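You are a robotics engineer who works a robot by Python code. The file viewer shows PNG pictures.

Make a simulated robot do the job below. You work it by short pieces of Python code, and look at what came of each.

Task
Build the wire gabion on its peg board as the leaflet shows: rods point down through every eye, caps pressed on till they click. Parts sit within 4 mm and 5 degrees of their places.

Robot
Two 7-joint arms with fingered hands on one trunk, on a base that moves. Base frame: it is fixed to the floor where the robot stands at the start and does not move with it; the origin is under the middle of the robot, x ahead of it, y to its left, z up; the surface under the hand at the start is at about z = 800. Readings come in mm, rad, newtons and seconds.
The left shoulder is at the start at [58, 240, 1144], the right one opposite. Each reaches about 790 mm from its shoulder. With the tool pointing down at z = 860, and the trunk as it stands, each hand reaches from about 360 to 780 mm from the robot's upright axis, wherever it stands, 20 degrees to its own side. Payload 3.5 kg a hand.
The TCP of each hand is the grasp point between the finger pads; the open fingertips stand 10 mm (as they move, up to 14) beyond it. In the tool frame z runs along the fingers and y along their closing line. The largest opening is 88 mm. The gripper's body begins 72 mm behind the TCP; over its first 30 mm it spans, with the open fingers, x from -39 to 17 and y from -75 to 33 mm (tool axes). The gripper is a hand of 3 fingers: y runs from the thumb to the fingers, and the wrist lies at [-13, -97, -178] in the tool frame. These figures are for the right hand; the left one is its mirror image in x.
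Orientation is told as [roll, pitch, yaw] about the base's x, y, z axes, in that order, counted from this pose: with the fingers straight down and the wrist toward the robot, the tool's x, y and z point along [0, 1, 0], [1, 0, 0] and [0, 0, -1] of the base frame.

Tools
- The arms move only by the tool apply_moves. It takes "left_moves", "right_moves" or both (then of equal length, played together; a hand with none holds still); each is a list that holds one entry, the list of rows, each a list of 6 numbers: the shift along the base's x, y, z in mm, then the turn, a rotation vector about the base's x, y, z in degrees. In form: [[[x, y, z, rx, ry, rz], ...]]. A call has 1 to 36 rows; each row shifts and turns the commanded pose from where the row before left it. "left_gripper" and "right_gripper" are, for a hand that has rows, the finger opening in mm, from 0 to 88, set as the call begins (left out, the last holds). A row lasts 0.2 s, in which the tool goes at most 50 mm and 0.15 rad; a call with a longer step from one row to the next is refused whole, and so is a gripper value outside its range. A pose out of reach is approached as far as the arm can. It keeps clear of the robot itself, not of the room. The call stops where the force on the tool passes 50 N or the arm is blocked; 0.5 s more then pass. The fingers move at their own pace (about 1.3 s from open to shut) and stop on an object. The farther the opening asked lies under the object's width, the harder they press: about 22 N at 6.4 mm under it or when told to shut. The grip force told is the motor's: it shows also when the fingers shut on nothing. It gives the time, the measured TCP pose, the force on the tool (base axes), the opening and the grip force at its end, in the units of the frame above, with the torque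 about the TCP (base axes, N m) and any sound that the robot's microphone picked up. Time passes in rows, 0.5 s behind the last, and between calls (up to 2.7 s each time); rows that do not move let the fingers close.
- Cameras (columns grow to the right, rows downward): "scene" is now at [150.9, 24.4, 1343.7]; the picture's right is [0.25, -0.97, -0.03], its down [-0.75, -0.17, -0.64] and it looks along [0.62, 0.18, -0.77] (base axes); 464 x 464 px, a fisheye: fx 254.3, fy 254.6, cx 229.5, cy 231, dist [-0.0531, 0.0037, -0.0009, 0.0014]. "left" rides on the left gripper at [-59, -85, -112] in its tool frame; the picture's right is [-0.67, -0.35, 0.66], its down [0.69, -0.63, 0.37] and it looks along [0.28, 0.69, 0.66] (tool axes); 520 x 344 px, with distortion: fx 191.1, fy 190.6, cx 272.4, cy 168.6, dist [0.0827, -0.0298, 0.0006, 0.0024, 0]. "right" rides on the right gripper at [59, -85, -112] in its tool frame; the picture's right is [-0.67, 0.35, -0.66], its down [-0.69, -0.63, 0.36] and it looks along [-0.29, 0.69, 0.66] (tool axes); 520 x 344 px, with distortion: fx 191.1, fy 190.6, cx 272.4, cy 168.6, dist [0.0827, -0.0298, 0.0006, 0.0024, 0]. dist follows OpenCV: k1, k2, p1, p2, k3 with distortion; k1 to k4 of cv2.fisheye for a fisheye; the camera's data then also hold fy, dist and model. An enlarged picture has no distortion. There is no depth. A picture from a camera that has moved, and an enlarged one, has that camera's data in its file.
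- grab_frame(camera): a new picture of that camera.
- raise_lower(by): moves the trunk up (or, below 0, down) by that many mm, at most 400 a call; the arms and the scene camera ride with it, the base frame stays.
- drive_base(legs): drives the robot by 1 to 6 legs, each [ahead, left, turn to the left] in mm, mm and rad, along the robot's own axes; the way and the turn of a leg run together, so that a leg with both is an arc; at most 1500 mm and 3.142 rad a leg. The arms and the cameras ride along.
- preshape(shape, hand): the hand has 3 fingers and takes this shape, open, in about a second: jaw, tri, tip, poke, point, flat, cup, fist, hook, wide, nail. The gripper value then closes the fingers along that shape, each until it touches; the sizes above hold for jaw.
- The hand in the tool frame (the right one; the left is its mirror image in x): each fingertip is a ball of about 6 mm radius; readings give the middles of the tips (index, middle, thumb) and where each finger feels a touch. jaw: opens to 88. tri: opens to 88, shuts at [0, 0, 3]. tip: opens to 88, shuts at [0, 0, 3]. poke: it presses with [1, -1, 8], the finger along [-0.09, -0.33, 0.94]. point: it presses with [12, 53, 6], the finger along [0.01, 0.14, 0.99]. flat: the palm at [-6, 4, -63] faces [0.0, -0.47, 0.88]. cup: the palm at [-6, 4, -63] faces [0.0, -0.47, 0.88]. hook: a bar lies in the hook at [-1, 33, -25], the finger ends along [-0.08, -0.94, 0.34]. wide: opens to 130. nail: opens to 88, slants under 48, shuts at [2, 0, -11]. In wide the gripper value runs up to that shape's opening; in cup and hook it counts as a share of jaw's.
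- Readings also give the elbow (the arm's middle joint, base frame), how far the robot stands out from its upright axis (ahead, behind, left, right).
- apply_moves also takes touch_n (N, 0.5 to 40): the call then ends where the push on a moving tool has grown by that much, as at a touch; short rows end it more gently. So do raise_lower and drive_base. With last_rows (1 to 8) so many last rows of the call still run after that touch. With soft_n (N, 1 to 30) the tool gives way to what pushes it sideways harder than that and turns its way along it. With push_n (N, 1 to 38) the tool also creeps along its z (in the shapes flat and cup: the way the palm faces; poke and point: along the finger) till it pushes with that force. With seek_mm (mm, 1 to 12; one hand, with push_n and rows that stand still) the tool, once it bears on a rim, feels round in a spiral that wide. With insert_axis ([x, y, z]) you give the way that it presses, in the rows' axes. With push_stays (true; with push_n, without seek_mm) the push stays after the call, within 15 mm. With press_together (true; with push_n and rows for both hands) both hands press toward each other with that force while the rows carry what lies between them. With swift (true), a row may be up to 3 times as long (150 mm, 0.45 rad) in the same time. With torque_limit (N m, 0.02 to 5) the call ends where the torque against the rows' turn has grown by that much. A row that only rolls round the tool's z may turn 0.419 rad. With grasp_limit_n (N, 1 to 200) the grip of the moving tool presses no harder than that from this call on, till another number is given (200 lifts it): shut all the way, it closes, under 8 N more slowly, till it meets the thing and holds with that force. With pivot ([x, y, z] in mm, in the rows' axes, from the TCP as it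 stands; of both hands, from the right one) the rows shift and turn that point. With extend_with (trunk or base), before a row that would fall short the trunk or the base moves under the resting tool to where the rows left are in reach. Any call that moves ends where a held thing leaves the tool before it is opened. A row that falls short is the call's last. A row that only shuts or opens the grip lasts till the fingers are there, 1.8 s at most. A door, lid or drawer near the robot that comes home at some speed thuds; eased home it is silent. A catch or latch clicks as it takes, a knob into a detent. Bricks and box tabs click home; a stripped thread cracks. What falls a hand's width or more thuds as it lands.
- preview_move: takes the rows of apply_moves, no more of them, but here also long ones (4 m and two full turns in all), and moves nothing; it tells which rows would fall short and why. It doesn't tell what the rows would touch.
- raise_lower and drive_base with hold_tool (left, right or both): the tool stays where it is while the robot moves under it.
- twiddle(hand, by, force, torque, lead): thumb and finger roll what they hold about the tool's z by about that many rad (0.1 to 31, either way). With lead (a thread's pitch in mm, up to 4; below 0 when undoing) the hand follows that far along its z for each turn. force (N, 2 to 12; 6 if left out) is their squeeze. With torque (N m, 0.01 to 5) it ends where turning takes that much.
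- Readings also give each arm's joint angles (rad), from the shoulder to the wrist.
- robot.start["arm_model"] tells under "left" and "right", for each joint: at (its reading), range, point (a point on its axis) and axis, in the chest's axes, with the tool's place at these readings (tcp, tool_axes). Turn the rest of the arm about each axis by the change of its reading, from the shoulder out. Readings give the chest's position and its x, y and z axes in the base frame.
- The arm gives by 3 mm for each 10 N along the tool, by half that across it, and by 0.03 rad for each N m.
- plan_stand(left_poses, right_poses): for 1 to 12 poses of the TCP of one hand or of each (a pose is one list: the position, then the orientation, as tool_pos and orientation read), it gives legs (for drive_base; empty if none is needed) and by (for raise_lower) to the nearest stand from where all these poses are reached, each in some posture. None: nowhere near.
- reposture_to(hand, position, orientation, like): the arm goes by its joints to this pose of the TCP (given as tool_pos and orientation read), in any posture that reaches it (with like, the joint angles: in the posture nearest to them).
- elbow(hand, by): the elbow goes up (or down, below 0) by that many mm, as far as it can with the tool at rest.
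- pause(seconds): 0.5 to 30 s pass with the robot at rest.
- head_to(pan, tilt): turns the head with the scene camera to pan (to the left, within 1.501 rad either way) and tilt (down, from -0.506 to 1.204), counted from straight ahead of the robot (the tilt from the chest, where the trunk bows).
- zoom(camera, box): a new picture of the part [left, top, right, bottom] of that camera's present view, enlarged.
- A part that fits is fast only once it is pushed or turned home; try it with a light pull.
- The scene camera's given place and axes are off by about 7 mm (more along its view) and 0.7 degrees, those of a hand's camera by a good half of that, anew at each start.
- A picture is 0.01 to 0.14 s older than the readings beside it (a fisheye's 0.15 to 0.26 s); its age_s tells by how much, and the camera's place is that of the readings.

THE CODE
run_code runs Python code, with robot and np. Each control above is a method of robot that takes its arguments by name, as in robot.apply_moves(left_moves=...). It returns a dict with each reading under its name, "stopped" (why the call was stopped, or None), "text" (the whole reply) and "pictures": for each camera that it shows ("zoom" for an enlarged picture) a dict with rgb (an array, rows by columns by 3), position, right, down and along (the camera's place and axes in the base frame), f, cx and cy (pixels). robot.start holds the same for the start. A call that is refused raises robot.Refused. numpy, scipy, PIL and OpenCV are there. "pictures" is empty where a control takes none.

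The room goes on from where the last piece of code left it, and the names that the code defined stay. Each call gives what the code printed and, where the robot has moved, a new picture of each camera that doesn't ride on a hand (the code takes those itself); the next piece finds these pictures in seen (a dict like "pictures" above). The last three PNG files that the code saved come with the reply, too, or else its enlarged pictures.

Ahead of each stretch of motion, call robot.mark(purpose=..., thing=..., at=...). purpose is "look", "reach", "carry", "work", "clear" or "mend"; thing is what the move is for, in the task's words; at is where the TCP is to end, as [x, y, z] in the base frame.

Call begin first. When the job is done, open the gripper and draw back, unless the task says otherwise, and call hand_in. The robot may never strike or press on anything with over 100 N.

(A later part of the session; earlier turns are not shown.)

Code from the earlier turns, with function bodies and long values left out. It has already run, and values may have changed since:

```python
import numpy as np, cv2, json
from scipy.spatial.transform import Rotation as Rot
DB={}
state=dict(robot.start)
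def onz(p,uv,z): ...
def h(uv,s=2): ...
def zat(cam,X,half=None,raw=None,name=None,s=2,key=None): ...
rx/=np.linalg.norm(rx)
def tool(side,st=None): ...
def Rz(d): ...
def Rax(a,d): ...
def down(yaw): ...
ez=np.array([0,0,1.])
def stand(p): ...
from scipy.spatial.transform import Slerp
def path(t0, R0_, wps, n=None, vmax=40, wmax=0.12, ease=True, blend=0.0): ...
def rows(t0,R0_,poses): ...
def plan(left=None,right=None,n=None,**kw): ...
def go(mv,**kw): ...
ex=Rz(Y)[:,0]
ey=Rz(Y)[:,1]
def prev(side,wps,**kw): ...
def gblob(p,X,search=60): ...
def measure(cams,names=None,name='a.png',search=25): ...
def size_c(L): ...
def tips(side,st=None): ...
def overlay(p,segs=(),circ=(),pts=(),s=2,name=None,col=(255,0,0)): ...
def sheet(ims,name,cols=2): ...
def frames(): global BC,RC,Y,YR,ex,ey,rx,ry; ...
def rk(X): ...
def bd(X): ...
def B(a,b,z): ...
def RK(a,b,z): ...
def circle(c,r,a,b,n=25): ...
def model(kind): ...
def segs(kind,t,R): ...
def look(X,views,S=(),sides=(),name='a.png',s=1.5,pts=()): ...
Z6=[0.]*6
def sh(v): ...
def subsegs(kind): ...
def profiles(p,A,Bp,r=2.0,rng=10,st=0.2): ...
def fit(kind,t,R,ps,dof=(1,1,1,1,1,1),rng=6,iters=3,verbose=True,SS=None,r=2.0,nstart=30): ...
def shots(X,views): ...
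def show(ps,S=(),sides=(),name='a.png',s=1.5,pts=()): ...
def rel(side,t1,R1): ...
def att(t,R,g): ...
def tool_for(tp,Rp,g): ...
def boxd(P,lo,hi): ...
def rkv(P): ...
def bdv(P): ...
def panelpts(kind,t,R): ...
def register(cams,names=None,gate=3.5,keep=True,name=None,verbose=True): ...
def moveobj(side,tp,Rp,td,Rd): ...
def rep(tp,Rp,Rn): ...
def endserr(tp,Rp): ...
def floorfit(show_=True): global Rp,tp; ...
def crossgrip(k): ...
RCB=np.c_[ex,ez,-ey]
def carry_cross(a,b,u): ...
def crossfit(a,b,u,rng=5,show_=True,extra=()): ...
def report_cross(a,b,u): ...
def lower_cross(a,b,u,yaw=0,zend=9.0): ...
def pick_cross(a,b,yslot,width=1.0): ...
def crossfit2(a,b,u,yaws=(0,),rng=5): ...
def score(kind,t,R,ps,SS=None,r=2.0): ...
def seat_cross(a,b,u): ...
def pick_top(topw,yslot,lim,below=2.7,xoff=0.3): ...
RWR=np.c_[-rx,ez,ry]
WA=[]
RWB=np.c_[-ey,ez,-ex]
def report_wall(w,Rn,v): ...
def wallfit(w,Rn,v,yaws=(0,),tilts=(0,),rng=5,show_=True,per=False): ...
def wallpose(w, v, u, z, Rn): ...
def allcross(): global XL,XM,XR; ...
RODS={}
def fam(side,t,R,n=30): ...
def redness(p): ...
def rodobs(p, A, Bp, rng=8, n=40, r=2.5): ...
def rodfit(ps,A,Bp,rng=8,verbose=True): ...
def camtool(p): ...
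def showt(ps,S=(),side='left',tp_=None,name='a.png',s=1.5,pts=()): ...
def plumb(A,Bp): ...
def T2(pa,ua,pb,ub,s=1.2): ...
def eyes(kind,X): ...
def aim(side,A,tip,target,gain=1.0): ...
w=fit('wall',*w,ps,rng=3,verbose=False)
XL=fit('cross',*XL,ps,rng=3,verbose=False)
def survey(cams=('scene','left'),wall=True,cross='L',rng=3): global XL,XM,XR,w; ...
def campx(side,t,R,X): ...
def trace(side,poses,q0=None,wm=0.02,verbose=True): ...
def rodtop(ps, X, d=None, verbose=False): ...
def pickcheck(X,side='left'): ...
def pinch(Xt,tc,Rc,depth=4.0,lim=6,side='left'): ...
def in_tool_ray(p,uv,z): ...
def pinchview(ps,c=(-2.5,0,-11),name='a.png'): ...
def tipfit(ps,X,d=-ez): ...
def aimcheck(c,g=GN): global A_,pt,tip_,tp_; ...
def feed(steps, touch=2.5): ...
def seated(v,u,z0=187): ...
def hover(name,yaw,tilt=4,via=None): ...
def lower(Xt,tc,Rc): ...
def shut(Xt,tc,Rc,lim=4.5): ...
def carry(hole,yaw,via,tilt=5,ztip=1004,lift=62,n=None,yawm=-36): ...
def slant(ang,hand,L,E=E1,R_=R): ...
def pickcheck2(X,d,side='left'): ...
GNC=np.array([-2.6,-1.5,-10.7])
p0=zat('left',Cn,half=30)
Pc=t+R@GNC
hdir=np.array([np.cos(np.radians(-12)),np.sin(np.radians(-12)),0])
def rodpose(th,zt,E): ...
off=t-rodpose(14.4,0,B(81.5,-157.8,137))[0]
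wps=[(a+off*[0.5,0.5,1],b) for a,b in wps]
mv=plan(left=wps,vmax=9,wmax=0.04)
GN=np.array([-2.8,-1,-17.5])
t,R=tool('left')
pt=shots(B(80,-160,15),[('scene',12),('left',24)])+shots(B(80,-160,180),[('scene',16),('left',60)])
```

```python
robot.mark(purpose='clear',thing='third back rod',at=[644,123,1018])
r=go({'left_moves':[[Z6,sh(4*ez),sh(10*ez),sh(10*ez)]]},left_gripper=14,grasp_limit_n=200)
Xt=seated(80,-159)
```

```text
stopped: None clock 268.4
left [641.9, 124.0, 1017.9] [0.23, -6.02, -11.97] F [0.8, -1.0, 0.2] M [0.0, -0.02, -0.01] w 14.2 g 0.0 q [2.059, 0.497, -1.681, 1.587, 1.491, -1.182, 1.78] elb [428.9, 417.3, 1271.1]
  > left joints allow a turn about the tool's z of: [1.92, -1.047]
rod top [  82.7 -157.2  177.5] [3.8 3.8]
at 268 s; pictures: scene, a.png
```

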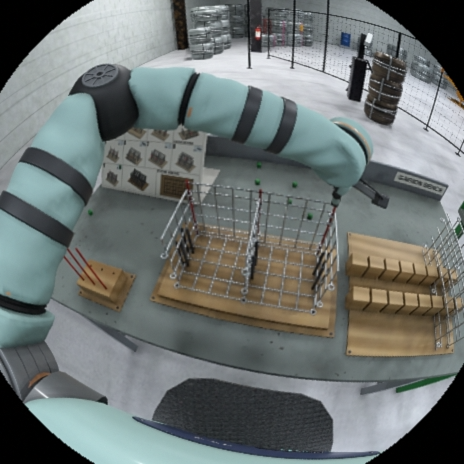

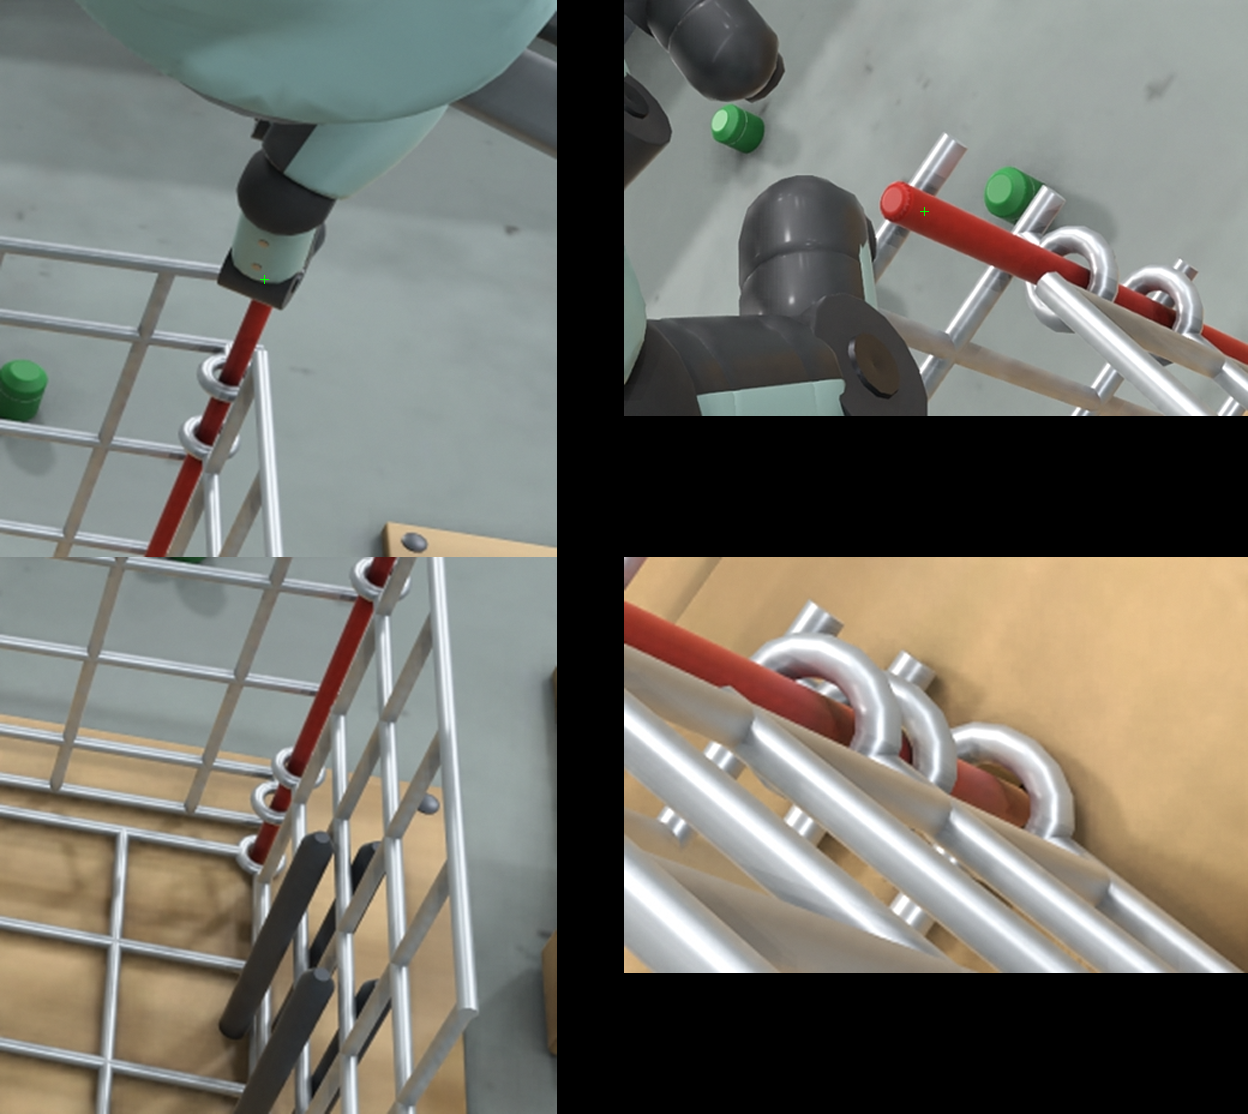

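```python
print('top by left ray',[bd(onz(DB[k],h((895-624,201),1.2),BC[2]+186)[0]) for k in [[k for k in DB if DB[k]['cam']=='left'][-2]]])
def hover(name,yaw,tilt=4,dz=0):
    X=RODS[name][0]; Rf=down(yaw)@Rax([1,0,0],-tilt); hv=X-Rf@[-2.6,-0.3,2]+dz*ez; t,R=tool('left')
    robot.mark(purpose='reach',thing='next rod',at=[float(x) for x in hv-[0,0,19+dz]])
    wl=[(t+(hv-t)*0.08+[0,0,18],R),(t+(hv-t)*0.85+[0,0,20],Rf),(hv,Rf)]
    mv=plan(left=wl,blend=0.45,vmax=45); pv=robot.preview_move(**mv)['text']; print(pv)
    if pv.startswith('every'): go(mv,left_gripper=13,grasp_limit_n=200); return True
if hover('FR',-45):
    register(['scene','left','right'],verbose=True)
    for u in(160,0,-160):
        X=B(80,u,186); ps=shots(X-8*ez,[('scene',14),('left',22)]); Xt,e=rodtop(ps,X); print(u,None if Xt is None else bd(Xt),e)
    XR=(B(-0.7,-160.3,6.7),RCB.copy()); XM=(B(0,0.5,6.7),RCB.copy()); survey(cross='LMR',rng=2)
    ps=shots(WA[1][0]+84*ez,[('scene',70),('right',200)]); wf=fit('wall',*WA[1],ps,rng=3); topw=wf[0]+168*wf[1][:,1]; print('top',topw,rk(topw),'bottom',rk(wf[0]))
    show(ps,segs('wall',*wf),['right'],s=1.4)
```

```text
top by left ray [array([  80. , -157.6,  186. ])]
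every row is in reach
left fingertips at the last pose, as now bent (base frame): [[383.0, 571.0, 1018.0], [377.0, 590.0, 1046.0], [364.0, 590.0, 1017.0]]
stopped: None clock 271.6
left [378.6, 581.3, 1008.7] [-0.23, -3.9, -44.81] F [-0.5, 0.2, 0.1] M [-0.02, 0.01, -0.02] w 14.1 g 0.0 q [1.937, 2.347, -1.953, 2.239, 2.482, -1.051, -0.585] elb [22.3, 674.6, 1219.3]
  > left joints allow a turn about the tool's z of: [0.698, -0.698]
scene fix [ 0.1 -0.1 -0.2] [-0.2 -0.3  0.1] {'sFL': 0.2, 'sFR': 0.2, 'rFL': 0.2, 'rFR': 0.1, 'rBL': 0.2, 'bFL': 0.1, 'bFR': 0.0, 'bBR': 0.1}
left fix [-1.1  0.2 -0.3] [-0.2  0.8  0.1] {'sFL': 0.3, 'sFR': 0.1, 'bFR': 0.1}
160 [ 78.5 161.1 185.5] [0.2 0.2]
0 [ 79.7   0.8 185.5] [0. 0.]
-160 [  79.4 -158.   185.7] [0. 0.]
wall eyes [[-1.2, 2.1], [-2.1, 2.1], [0.0, 2.1], [-0.9, 2.1], [1.2, 2.1], [0.3, 2.1]]
L eyes [[0.0, 0.2], [-0.1, 0.3], [0.0, -0.2], [-0.1, -0.1]] [ 46.6 126.6  46.9 126.9]
M eyes [[0.9, 0.2], [0.9, 0.3], [0.9, 1.3], [0.9, 1.4]] [ 47.1 127.1  46.9 126.9]
R eyes [[-1.4, -1.5], [-1.6, -1.5], [-1.5, 1.6], [-1.6, 1.6]] [ 46.9 126.9  47.2 127.2]
fit wall n 328 score 0.179 last step [-0. -0. -0. -0.  0. -0.]
top [ 605.4 -260.   976.4] [  0.  -96.5 170.5] bottom [   0.4 -100.1    2.6]
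at 272 s; pictures: scene, a.png
```

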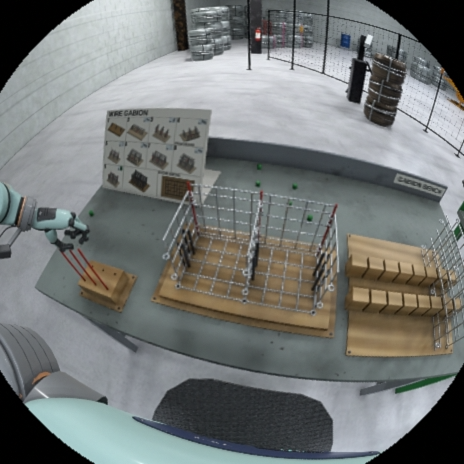

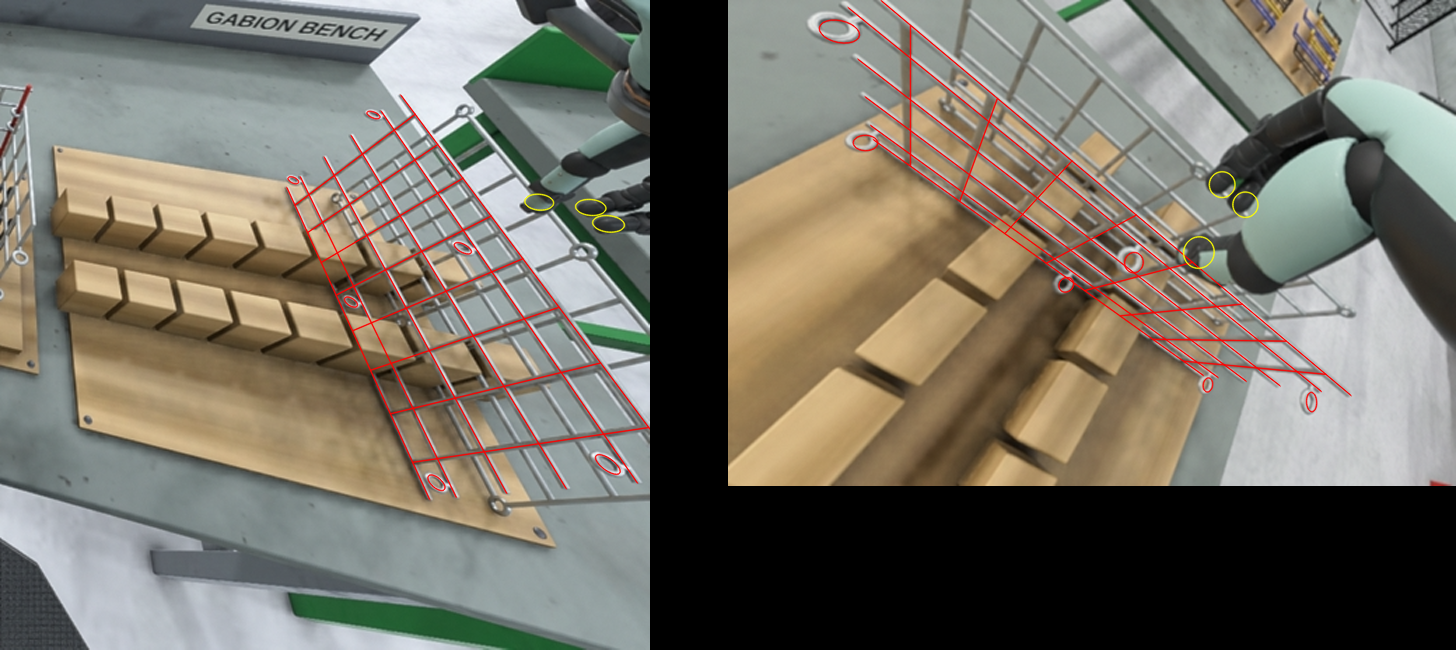

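```python
sv=set()
for k,p in DB.items():
    st=p.get('state')
    if not st or not(120<st['clock']<153): continue
    if st['clock'] in sv: continue
    sv.add(st['clock']); print(st['clock'],st['right_tool_pos'],np.degrees(st['right_orientation']).round(1).tolist(),'w',st['right_grip_width'],'g',st['right_grasp_force'],'F',st['right_ft_force'],st['right_fingertips'],st.get('right_touch'))
print(state['right_fingertips'],tool('right')[0])
```

```text
122.4 [600.9, -208.8, 1002.8] [-0.2, -0.2, -84.8] w 20.9 g 0.1 F [-0.3, 0.4, 0.0] [[4.7, 16.3, 2.2], [-9.3, 16.0, 2.4], [-0.3, -17.1, 1.8]] [[5.8, 1.4, 3.3], [-10.1, 1.0, 3.1], [-0.4, -2.2, 3.5]]
127.9 [603.0, -213.1, 999.2] [-0.2, -0.2, -84.9] w 0.0 g 12.3 F [-0.2, -0.3, -2.6] [[5.7, 1.1, 2.5], [-8.2, 1.1, 2.5], [0.0, -3.7, 1.4]] [[5.7, 1.0, -4.6], None, [-0.1, -2.5, -3.9]]
134.4 [705.0, 200.2, 1023.3] [0.1, 0.5, 5.4] w 0.0 g 11.7 F [0.3, 0.2, -3.3] [[5.5, 0.3, 2.7], [-10.0, 0.1, 1.5], [0.5, -3.1, 1.1]] [[3.9, -0.2, -4.3], [-9.7, 2.4, -3.5], [0.5, -2.5, -3.0]]
137.9 [664.4, 287.4, 989.2] [0.1, 0.1, -13.6] w 0.0 g 12.2 F [-0.1, 0.3, -2.9] [[4.9, 0.1, 2.7], [-9.2, 0.0, 2.4], [0.5, -3.1, 1.1]] [[3.1, 0.6, -3.9], None, [0.1, -2.0, -2.5]]
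140.6 [645.7, 283.9, 982.7] [0.1, 0.1, -13.6] w 0.0 g 12.1 F [-0.4, 0.2, -3.4] [[3.8, 0.9, 2.6], [-9.2, 0.0, 2.4], [0.5, -3.1, 1.1]] [[3.0, 1.1, -3.4], None, [0.5, -1.7, -2.0]]
143.2 [636.4, 284.6, 982.8] [-0.3, 0.2, -9.9] w 0.0 g 12.0 F [0.0, -0.1, -2.6] [[7.1, 0.1, 2.7], [-9.2, 0.0, 2.4], [-0.2, -1.7, 1.7]] [[4.9, -0.3, -4.1], None, [1.8, -1.9, -3.3]]
147.1 [634.1, 281.4, 983.0] [-0.5, 0.3, -10.5] w 0.0 g 12.0 F [0.2, -0.6, -3.2] [[8.8, -1.1, 2.3], [-8.6, -1.3, 1.0], [0.2, 0.0, 0.5]] [[7.2, -0.1, -7.4], [-7.5, 0.6, -1.8], [1.8, -1.8, -7.6]]
150.0 [634.4, 281.6, 985.8] [0.0, 0.2, -12.4] w 0.0 g 4.9 F [-0.9, -0.2, -2.7] [[4.5, -1.4, 2.7], [-9.5, -2.2, 2.4], [-1.5, -1.7, 0.5]] [[4.9, -0.6, -10.2], [-7.7, -0.1, -0.8], [0.1, -2.1, -3.0]]
152.0 [637.3, 282.6, 979.7] [-0.1, 0.3, -11.9] w 0.0 g 5.1 F [0.0, -1.1, 1.0] [[4.5, -1.4, 2.7], [-9.0, -1.7, 2.8], [-1.1, -1.0, 2.2]] [[5.2, 0.2, -10.2], None, [0.4, -2.9, -1.2]]
[[4.9, 17.6, 4.4], [-10.2, 17.7, 3.2], [0.3, -18.0, 2.4]] [ 605.7 -259.3 1023.5]
at 272 s; pictures: none, as the robot has not moved
```

```python
robot.mark(purpose='reach',thing='front wall',at=[float(x) for x in topw-3*ez])
pick_top(topw,-100,6.5,below=6)
robot.mark(purpose='carry',thing='front wall',at=[458,265,981])
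r=go({'right_moves':[[sh([0,0,z]) for z in(4,8,12,16,16,10)]]}); print(state['right_fingertips'])
t,R=tool('right'); g0=(wf[0]+60*ez,wf[1])
ps=shots(g0[0]+84*ez,[('scene',70),('right',200)]); show(ps,segs('wall',*g0),['right'],s=1.4)
```

```text
stopped: None clock 272.6
right [607.4, -262.1, 971.9] [0.06, -0.06, -84.97] F [0.1, 0.4, 0.0] M [-0.02, -0.01, 0.0] w 23.9 g 0.1 q [1.915, 1.508, -2.025, 1.794, -2.417, 1.833, -1.492] elb [353.6, -296.1, 1260.3]
  > right joints allow a turn about the tool's z of: [4.538, -1.571]
stopped: None clock 275.1
right [607.8, -262.4, 971.7] [0.06, -0.06, -84.97] F [1.1, -0.6, -1.0] M [0.03, -0.04, -0.03] w 0.0 g 6.9 q [1.915, 1.51, -2.025, 1.794, -2.417, 1.833, -1.492] elb [350.2, -295.0, 1261.4]
  > left_mean force: [0.04, 0.02, 0.27]
  > right_mean force: [-0.09, -0.04, 0.05]
  > right_touch: [[6.1, 1.6, -2.6], [-9.1, 1.1, -1.8], [-0.2, -3.5, -2.0]]
  > right joints allow a turn about the tool's z of: [4.538, -1.571]
[[6.3, 2.5, 3.3], [-8.7, 3.2, 1.8], [-0.4, -6.6, 2.3]]
stopped: None clock 277.3
right [608.1, -264.0, 1038.3] [0.06, -0.06, -84.97] F [0.0, -0.1, -3.4] M [0.02, -0.03, -0.01] w 0.0 g 6.6 q [2.086, 1.55, -2.035, 1.778, -2.436, 1.997, -1.684] elb [334.7, -295.2, 1283.5]
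  > right_touch: [[5.3, 0.6, -1.9], [-10.1, 4.4, -2.5], [1.3, -2.5, -2.1]]
  > right joints allow a turn about the tool's z of: [4.538, -1.396]
[[6.4, 2.4, 3.0], [-9.1, 4.1, 2.5], [-1.2, -6.7, 1.5]]
at 277 s; pictures: scene, a.png
```

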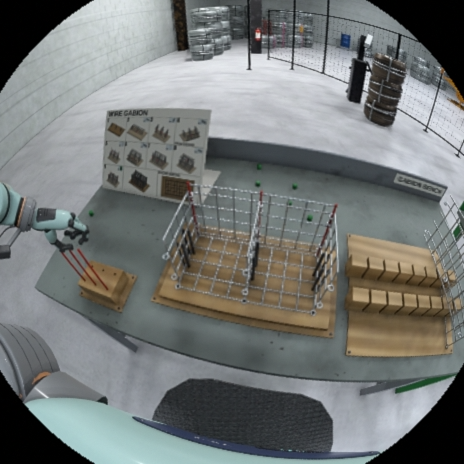

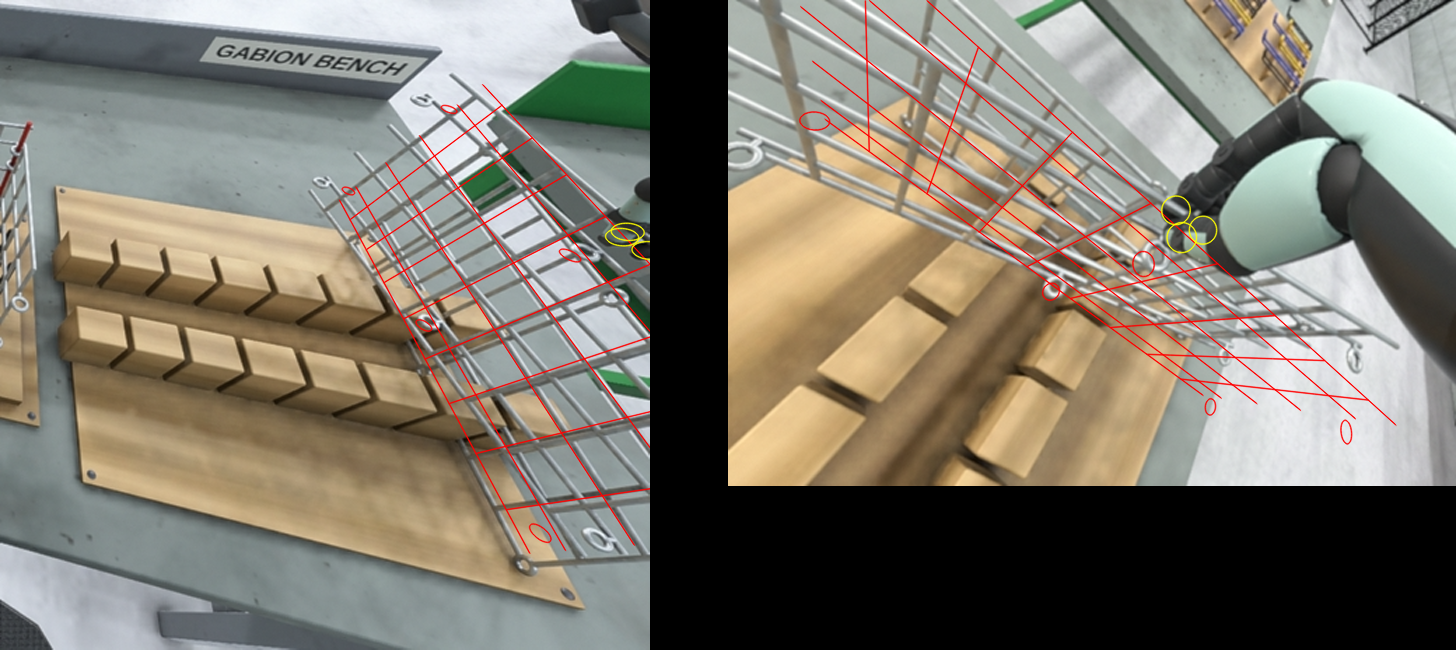

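```python
def hangfit(g,cams,yaws=(0,),tilts=(0,),rng=5,halves={'scene':85,'right':200,'left':120}):
    a,b=g; top=a+168*b[:,1]; ps=shots(a+84*b[:,1],[(c,halves[c]) for c in cams]); best=None
    for y in yaws:
        for tl in tilts:
            b0=Rz(y)@b@Rax([1,0,0],tl); a1,b1=fit('wall',top-168*b0[:,1],b0,ps,rng=rng,verbose=False,nstart=16); sc=score('wall',a1,b1,ps)
            if best is None or sc>best[0]: best=(sc,a1,b1)
    print('score',round(best[0],3)); return best[1:],ps
g0=(wf[0]+64*ez,wf[1])
g,ps=hangfit(g0,['right'],yaws=(8,11,14,17),tilts=(-2,1))
print(rk(g[0]),rk(g[0]+168*g[1][:,1]),np.degrees(Rot.from_matrix(g[1]@RWR.T).as_rotvec()),'ends',rk(g[0]+168*g[1][:,0]),rk(g[0]-168*g[1][:,0]))
show(ps+[zat('scene',g[0]+84*ez,half=70)],segs('wall',*g),['right'],s=1.4)
```

```text
score 0.206
[   4.1 -102.4   68.6] [   1.4 -100.4  236.6] [-0.7 -0.9 12.7] ends [-159.7 -139.5   66.3] [168.  -65.3  70.9]
at 277 s; pictures: a.png
```

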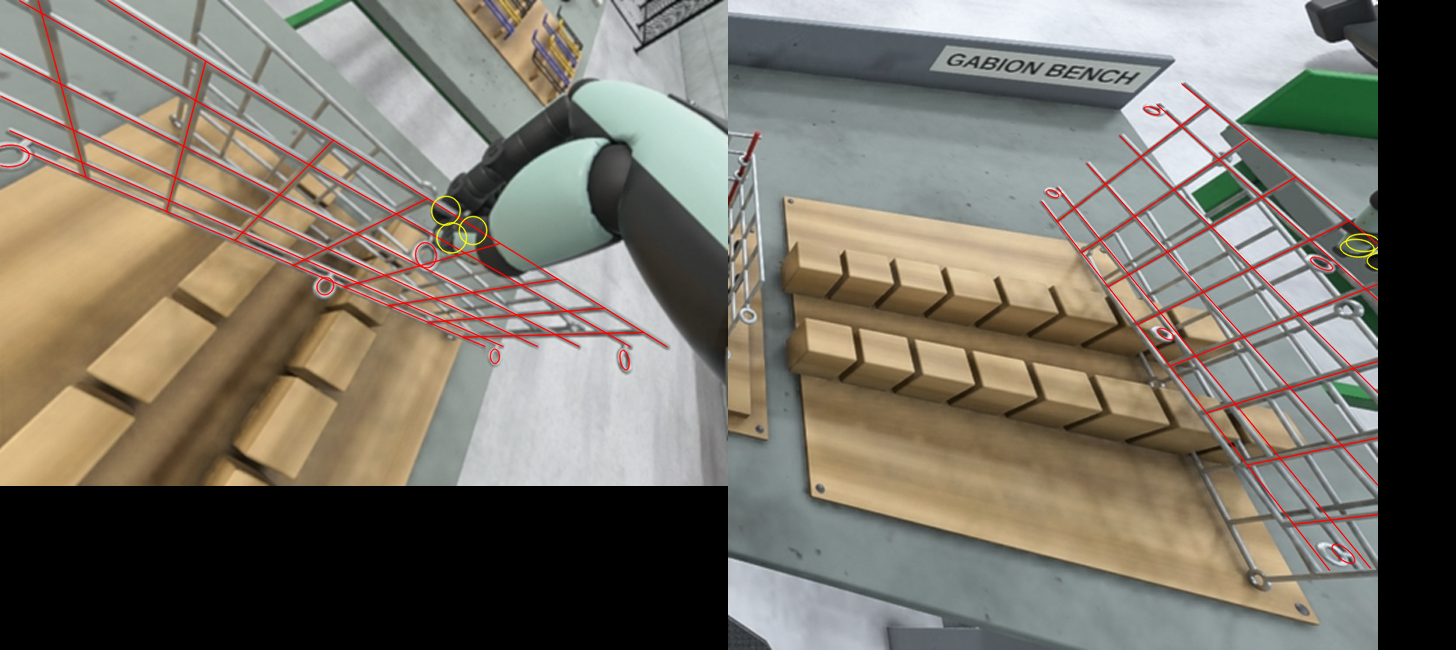

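```python
t,R=tool('right'); gw=rel('right',*g)
tw=15; Yf=5.12-180-tw
wps=[(np.array([580,-170,1040.]),down(-98)),(np.array([505,-90,1040.]),down(-145)),(B(-140,-290,220),down(Yf+2)),(B(-135,2.5,200),down(Yf))]
poses=path(t,R,wps,vmax=38,wmax=0.11,blend=0.8); print(len(poses))
LID=(RK(0,-151,805.9+87.5),np.c_[rx,ez,np.cross(rx,ez)])
obst=np.vstack([panelpts('cross',*X) for X in(XL,XM,XR)]+[panelpts('wall',*w),panelpts('flat',*LID)]+[np.linspace(RODS[n][0],RODS[n][1],10) for n in('FR','FM','FL')])
from scipy.spatial import cKDTree
kd=cKDTree(obst)
for a,b in poses:
    dm=[]
    for dt in(0,3,7):
        pp,Rp_=att(a,b,gw); top=pp+168*Rp_[:,1]; Rq=Rz(dt)@Rp_; P=panelpts('wall',top-168*Rq[:,1],Rq); dm.append(kd.query(P)[0].min())
    print(np.round(a),np.round(dm),'axis dist',np.linalg.norm(P[:,:2]-[92.4,165.9],axis=1).min().round(0))
mv={'right_moves':[rows(t,R,poses)]}; print(robot.preview_move(**mv)['text'])
```

```text
26
[ 603. -246. 1039.] [38. 29. 18.] axis dist 581.0
[ 592. -210. 1039.] [89. 81. 69.] axis dist 533.0
[ 582. -179. 1040.] [135. 128. 116.] axis dist 490.0
[ 571. -161. 1040.] [139. 148. 152.] axis dist 457.0
[ 562. -150. 1040.] [132. 141. 152.] axis dist 430.0
[ 552. -140. 1040.] [125. 133. 145.] axis dist 405.0
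[ 542. -129. 1040.] [120. 128. 139.] axis dist 382.0
[ 532. -119. 1040.] [115. 123. 134.] axis dist 362.0
[ 522. -108. 1040.] [112. 118. 128.] axis dist 343.0
[ 512.  -98. 1040.] [108. 115. 126.] axis dist 327.0
[ 502.  -88. 1040.] [108. 113. 121.] axis dist 314.0
[ 492.  -79. 1040.] [ 96. 104. 115.] axis dist 305.0
[ 482.  -70. 1040.] [ 84.  92. 102.] axis dist 299.0
[ 471.  -61. 1040.] [75. 82. 92.] axis dist 297.0
[ 461.  -52. 1040.] [67. 74. 84.] axis dist 297.0
[ 451.  -43. 1040.] [62. 69. 78.] axis dist 299.0
[ 441.  -33. 1040.] [58. 65. 74.] axis dist 303.0
[ 434.  -12. 1038.] [54. 59. 66.] axis dist 306.0
[ 430.   22. 1036.] [56. 59. 63.] axis dist 303.0
[ 428.   59. 1034.] [54. 55. 58.] axis dist 306.0
[ 425.   97. 1031.] [43. 45. 44.] axis dist 311.0
[ 422.  134. 1028.] [49. 51. 49.] axis dist 316.0
[ 420.  171. 1026.] [52. 51. 47.] axis dist 321.0
[ 417.  208. 1023.] [52. 49. 42.] axis dist 325.0
[ 414.  245. 1021.] [37. 38. 29.] axis dist 329.0
[ 413.  264. 1020.] [32. 35. 26.] axis dist 331.0
every row is in reach
right fingertips at the last pose, as now bent (base frame): [[410.0, 259.0, 1016.0], [410.0, 274.0, 1016.0], [419.0, 265.0, 1017.0]]
at 277 s; pictures: scene
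```

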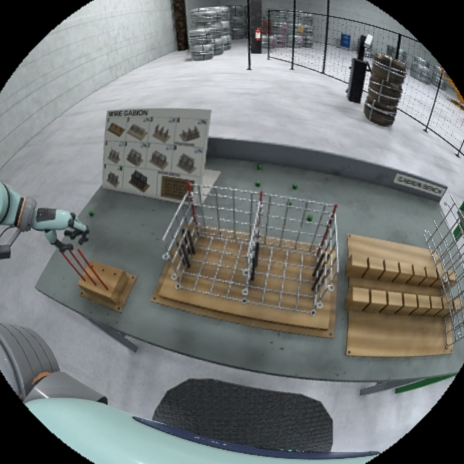

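```python
wps[-1]=(B(-128,2.5,184),down(Yf))
poses=path(t,R,wps,vmax=38,wmax=0.11,blend=0.8)
last=poses[-1]; prev_=poses[-2]; poses=poses[:-1]+[(prev_[0]+(last[0]-prev_[0])*0.7,last[1]),last]
r=go({'right_moves':[rows(t,R,poses)]}); print(state['right_fingertips'])
RWF=Rz(180)@RWB
register(['scene','left','right'],verbose=True)
def repf(g):
    a,b=g; print('bottom',bd(a)-[-90,0,0],'top',bd(a+168*b[:,1])-[-90,0,0],'rot',np.degrees(Rot.from_matrix(b@RWF.T).as_rotvec()).round(2).tolist())
    E=eyes('wall',g); print('   eyes',(E[:,:2]-np.c_[[-80]*6,np.round(E[:,1]/160)*160]).round(1).tolist(),E[:,1].round(-1))
t,R=tool('right'); g,ps=hangfit(att(t,R,gw),['right','left'],yaws=(0,3,6),tilts=(-3,0,3)); repf(g)
show(ps+[zat('scene',g[0]+84*ez,half=90)],segs('wall',*g),['right'],s=1.2)
```

```text
stopped: None clock 283.9
right [419.8, 266.8, 1003.6] [0.17, -0.29, 170.4] F [-0.2, -0.6, -3.7] M [0.04, -0.01, -0.02] w 0.0 g 6.2 q [1.658, 0.401, -1.185, 1.562, -1.548, 1.857, 1.176] elb [491.8, -22.7, 1161.6]
  > right_touch: [[3.1, -1.5, -3.7], [-8.9, 1.9, -3.0], [1.4, -5.0, -2.9]]
  > right joints allow a turn about the tool's z of: [1.571, -1.745]
[[4.6, -0.9, 3.6], [-8.9, 2.1, 1.8], [0.5, -6.7, 2.1]]
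scene fix [-0.3  0.   0.1] [ 0.1 -0.2  0.1] {'sFL': 0.1, 'sFR': 0.1, 'rFL': 0.1, 'rBL': 0.1, 'bFL': 0.1, 'bFR': 0.1, 'bBR': 0.2}
left fix [-1.3 -0.6 -1.6] [0.2 0.3 0.3] {'sFL': 0.3, 'sFR': 0.1, 'bFR': 0.1}
right fix [-0.7 -0.5 -2. ] [ 0.3 -0.2 -0. ] {'sFL': 0.3, 'bBR': 0.4}
score 0.184
bottom [-38.4   3.9  21.9] top [-36.6   6.  189.8] rot [-0.76, 0.53, 0.49]
   eyes [[-36.7, 4.3], [-35.5, 5.8], [-38.1, 4.3], [-36.9, 5.8], [-39.5, 4.3], [-38.3, 5.8]] [-160. -150.    0.   10.  160.  170.]
at 284 s; pictures: scene, a.png
```

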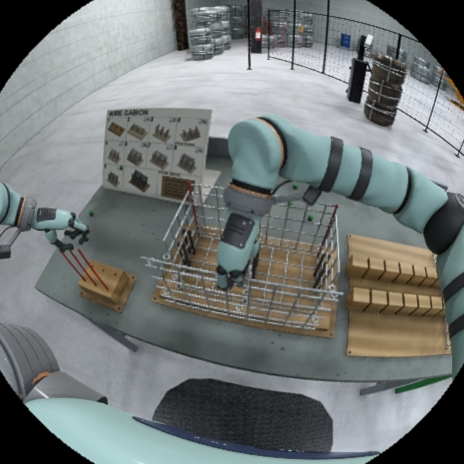

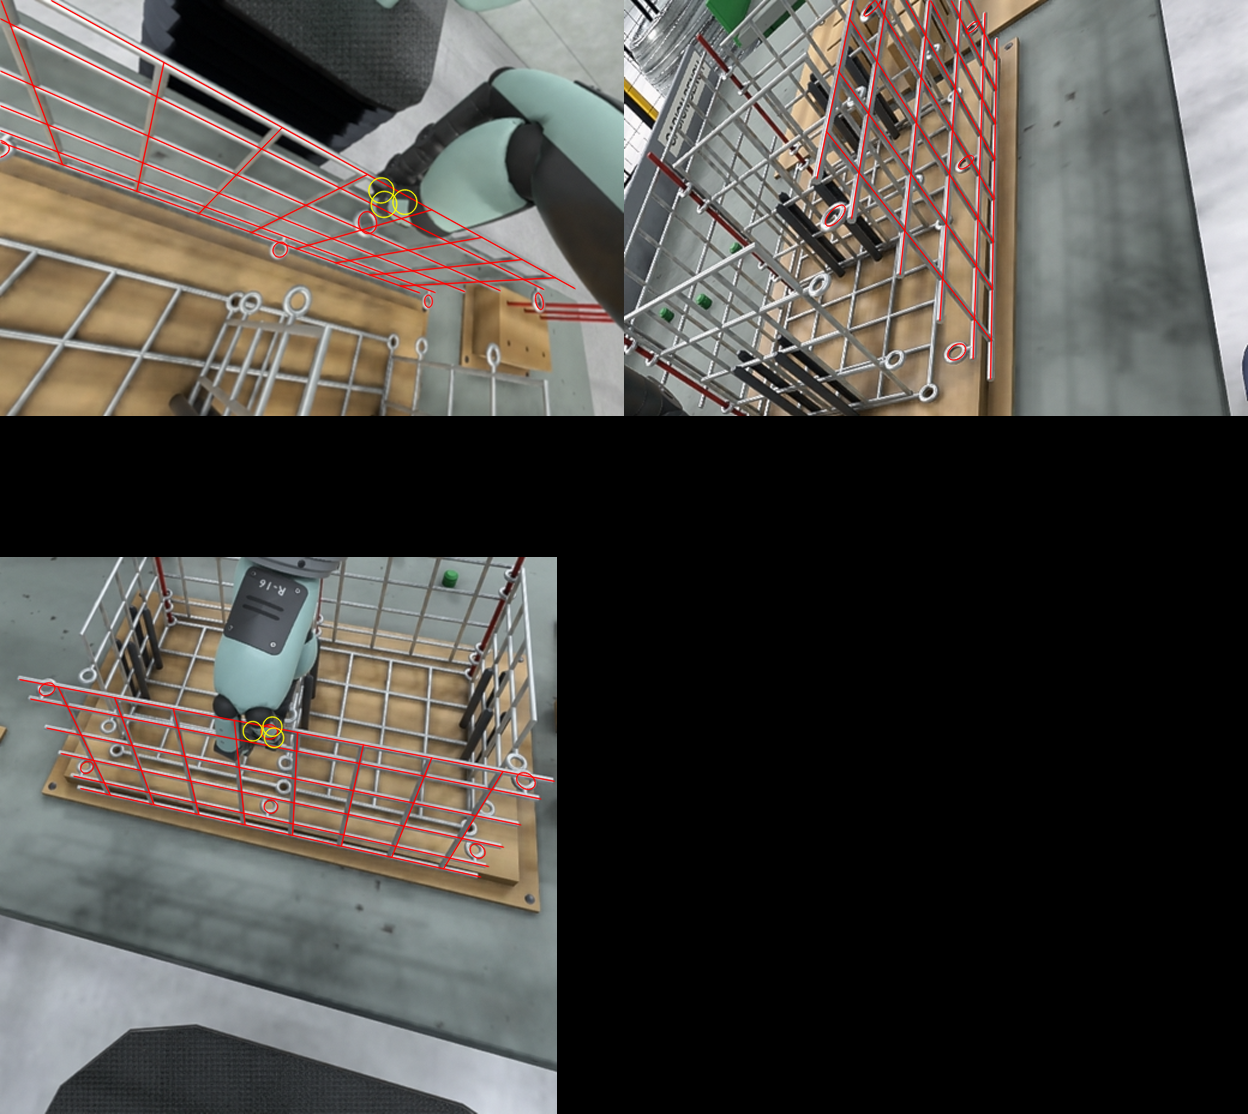

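```python
def wallto(g,v,u,ztop,roll=0.5):
    a,b=g; top=a+168*b[:,1]; t,R=tool('right'); rv=Rot.from_matrix(b@RWF.T).as_rotvec()
    Q=Rz(-np.degrees(rv[2]))@Rax(ex,-roll*np.degrees(rv@ex)); return B(-90+v,u,ztop)+Q@(t-top),Q@R
tg,Rg=wallto(g,-7,0.3,174.5); t,R=tool('right')
ks=np.array([0.06,0.2,0.4,0.62,0.82,0.95,1.0]); sl=Slerp([0,1],Rot.from_matrix([R,Rg]))
r=go({'right_moves':[rows(t,R,[(t+(tg-t)*k,sl(k).as_matrix()) for k in ks])]},touch_n=4); print(state['right_fingertips'])
gw=(R.T@(g[0]-t),R.T@g[1]); t,R=tool('right')
register(['scene','left','right'],verbose=False)
g,ps=hangfit(att(t,R,gw),['right','left'],yaws=(0,),tilts=(-1.5,1.5),rng=3); repf(g)
g2,ps2=hangfit(g,['scene'],rng=3); repf(g2)
show(ps+ps2,segs('wall',*g),['right'],s=1.2)
```

```text
stopped: None clock 286.0
right [450.1, 264.3, 986.4] [-0.29, -0.4, 169.94] F [-0.2, 0.2, -3.3] M [0.03, 0.0, 0.0] w 0.0 g 6.4 q [1.653, 0.405, -1.227, 1.461, -1.555, 1.876, 1.054] elb [490.1, -25.3, 1159.6]
  > right_touch: [[4.4, -2.3, -3.1], [-9.1, 2.1, -2.8], [1.9, -5.0, -3.4]]
  > right joints allow a turn about the tool's z of: [1.745, -4.712]
[[5.1, 1.7, 3.4], [-8.9, 2.1, 1.8], [0.5, -6.7, 2.1]]
score 0.185
bottom [-6.5  1.   5. ] top [ -6.2  -0.2 173. ] rot [0.38, 0.12, -0.53]
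   eyes [[-7.9, 0.7], [-7.7, -0.1], [-6.4, 0.7], [-6.3, -0.1], [-5.0, 0.7], [-4.8, -0.1]] [-160. -160.    0.   -0.  160.  160.]
score 0.235
bottom [-6.8  2.7  5.4] top [ -6.6   0.6 173.4] rot [0.69, 0.14, -0.43]
   eyes [[-8.0, 2.3], [-7.9, 0.9], [-6.8, 2.3], [-6.7, 0.8], [-5.6, 2.3], [-5.5, 0.8]] [-160. -160.    0.    0.  160.  160.]
at 286 s; pictures: scene, a.png
```

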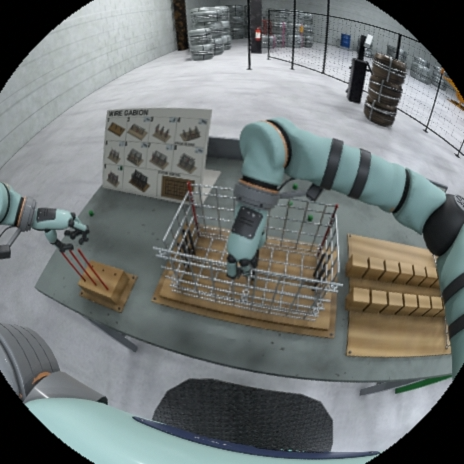

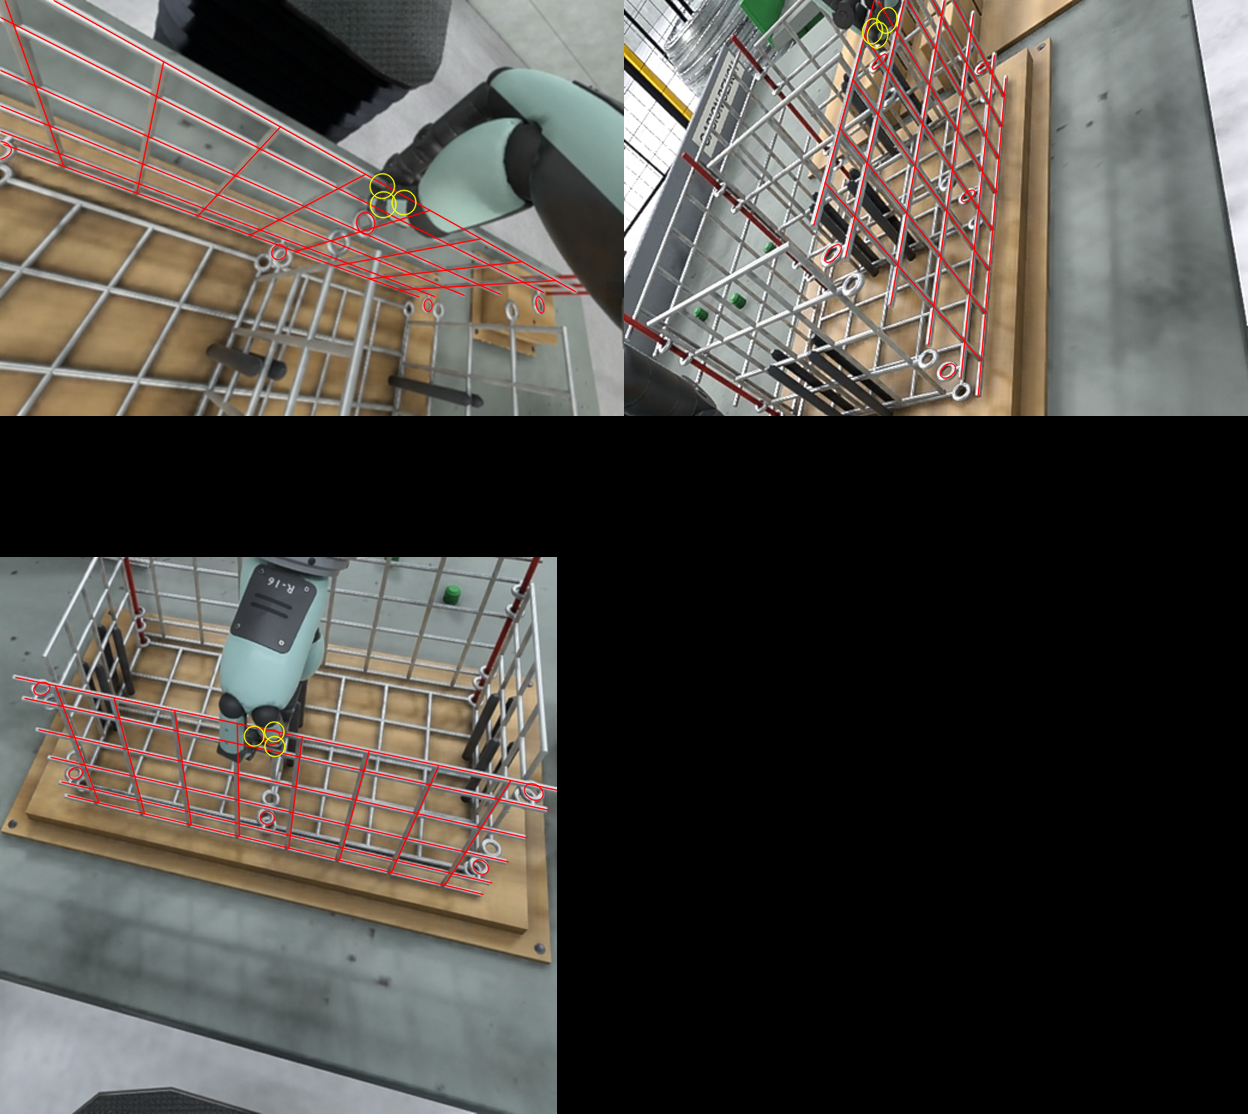

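```python
t,R=tool('right'); Rg=Rz(0.35)@R; sl=Slerp([0,1],Rot.from_matrix([R,Rg]))
seq=[(0.12,0),(0.35,0),(0.62,0.2),(0.85,0.5),(1,0.9),(1,2.0),(1,3.0),(1,3.6)]
r=go({'right_moves':[rows(t,R,[(t+k*(6.2*ex-1.2*ey)-dz*ez,sl(k).as_matrix()) for k,dz in seq])]}); print(state['right_fingertips'])
register(['scene','left','right'],verbose=False)
g=(g[0]+6.2*ex-1.2*ey-2.2*ez,g[1])
g,ps=hangfit(g,['scene','right','left'],rng=3); repf(g)
for c in('scene','left','right'): repf(hangfit(g,[c],rng=1.5)[0])
show(ps,segs('wall',*g),['right'],s=1.2)
```

```text
stopped: None clock 287.8
right [456.3, 262.6, 983.0] [-0.29, -0.34, 169.82] F [0.2, 0.5, -1.1] M [-0.01, -0.01, 0.02] w 0.0 g 7.1 q [1.655, 0.403, -1.239, 1.435, -1.555, 1.885, 1.025] elb [487.6, -25.6, 1160.8]
  > right_touch: [[3.7, -1.4, -3.0], [-9.7, 1.8, -4.5], [2.4, -4.0, -3.2]]
  > right joints allow a turn about the tool's z of: [1.745, -4.712]
[[5.1, 1.7, 3.4], [-8.9, 2.1, 1.8], [1.7, -6.7, 1.6]]
score 0.193
bottom [-2.2 -1.   2.1] top [  0.3  -1.4 170.1] rot [0.04, 0.85, -0.95]
   eyes [[-4.5, -1.2], [-2.8, -1.5], [-1.9, -1.2], [-0.1, -1.5], [0.8, -1.2], [2.5, -1.5]] [-160. -160.   -0.   -0.  160.  160.]
score 0.226
bottom [-2.3 -1.   3.5] top [ -1.   -0.9 171.5] rot [-0.1, 0.41, -0.99]
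   eyes [[-4.9, -1.2], [-4.0, -1.0], [-2.1, -1.2], [-1.2, -1.1], [0.6, -1.2], [1.5, -1.1]] [-160. -160.   -0.   -0.  160.  160.]
score 0.228
bottom [-2.8 -0.4  2.9] top [ -0.2  -0.6 170.9] rot [0.01, 0.88, -0.92]
   eyes [[-5.0, -0.5], [-3.1, -0.7], [-2.4, -0.6], [-0.6, -0.8], [0.2, -0.6], [2.0, -0.8]] [-160. -160.   -0.   -0.  160.  160.]
score 0.177
bottom [-2.5 -1.3  1. ] top [ -0.2  -1.4 168.9] rot [-0.03, 0.79, -0.92]
   eyes [[-4.7, -1.4], [-3.1, -1.5], [-2.1, -1.5], [-0.5, -1.5], [0.4, -1.5], [2.1, -1.6]] [-160. -160.   -0.   -0.  160.  160.]
at 288 s; pictures: scene, a.png
```

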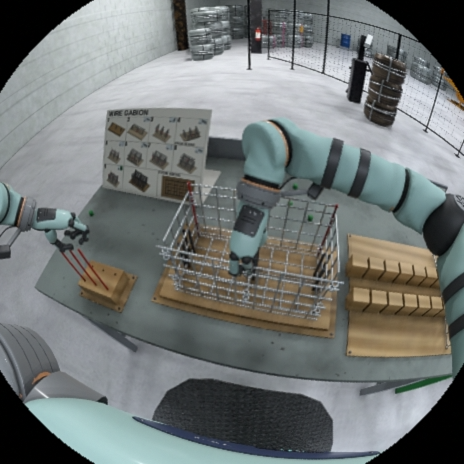

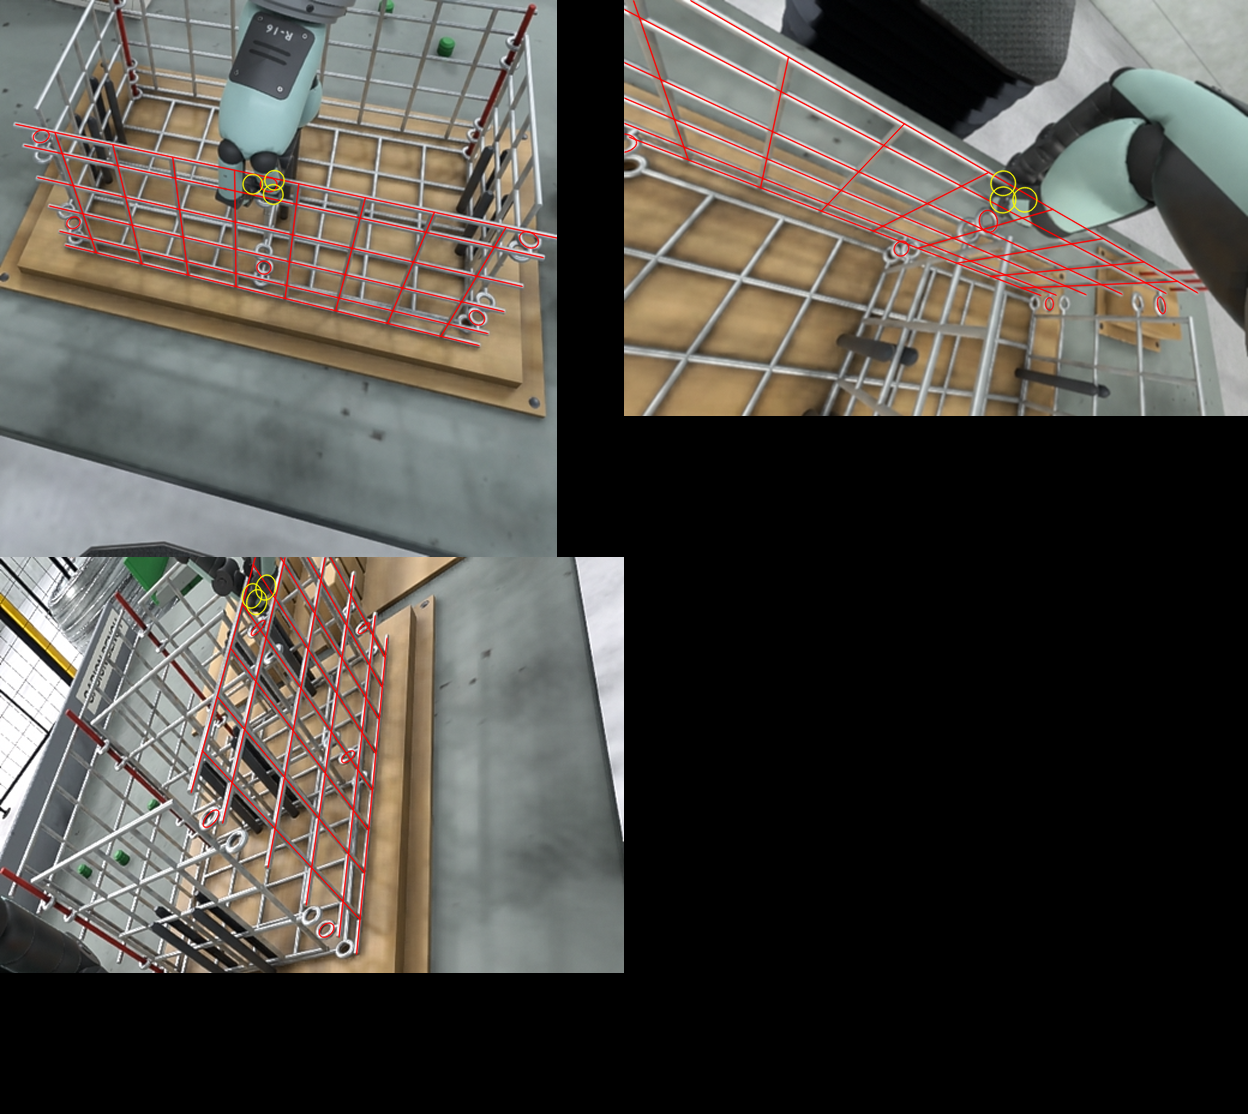

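```python
robot.mark(purpose='work',thing='front wall square',at=[457,263,983])
r=go({'right_moves':[[[*map(float,1.5*ez),0,0,0.3],[*map(float,1.0*ez+0.3*ex),0,0,0.6],[*map(float,0.3*ex+0.4*ey),0,0,0.5],Z6]]}); print(state['right_fingertips'])
register(['scene','left','right'],verbose=False)
g,ps=hangfit((g[0]+1.5*ez+2*ex,Rz(0.8)@g[1]),['right','left'],rng=3); repf(g)
repf(hangfit(g,['scene'],rng=2)[0])
```

```text
stopped: None clock 288.6
right [456.7, 262.4, 986.4] [-0.23, -0.17, 171.37] F [0.1, -0.3, -2.7] M [0.01, 0.04, 0.01] w 0.0 g 6.9 q [1.669, 0.396, -1.248, 1.422, -1.555, 1.902, 0.993] elb [489.3, -19.4, 1159.4]
  > right_touch: [[4.8, -0.6, -2.7], [-9.3, 1.4, -3.3], [1.2, -4.5, -2.9]]
  > right joints allow a turn about the tool's z of: [1.745, -4.712]
[[5.1, 1.7, 3.4], [-8.9, 2.1, 1.8], [1.7, -6.7, 1.6]]
score 0.183
bottom [ 0.4 -0.4  3.3] top [  0.7  -1.2 171.3] rot [0.26, 0.14, -0.1]
   eyes [[0.1, -0.5], [0.4, -1.1], [0.4, -0.5], [0.7, -1.1], [0.7, -0.5], [1.0, -1.1]] [-160. -160.   -0.   -0.  160.  160.]
score 0.226
bottom [ 0.  -0.6  3.9] top [ -0.1  -0.4 171.9] rot [-0.06, -0.05, -0.26]
   eyes [[-0.7, -0.6], [-0.8, -0.5], [0.0, -0.6], [-0.1, -0.5], [0.7, -0.6], [0.6, -0.5]] [-160. -160.   -0.   -0.  160.  160.]
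at 289 s; pictures: scene, 3271_zoom.png, 3273_zoom.png, 3275_zoom.png
```

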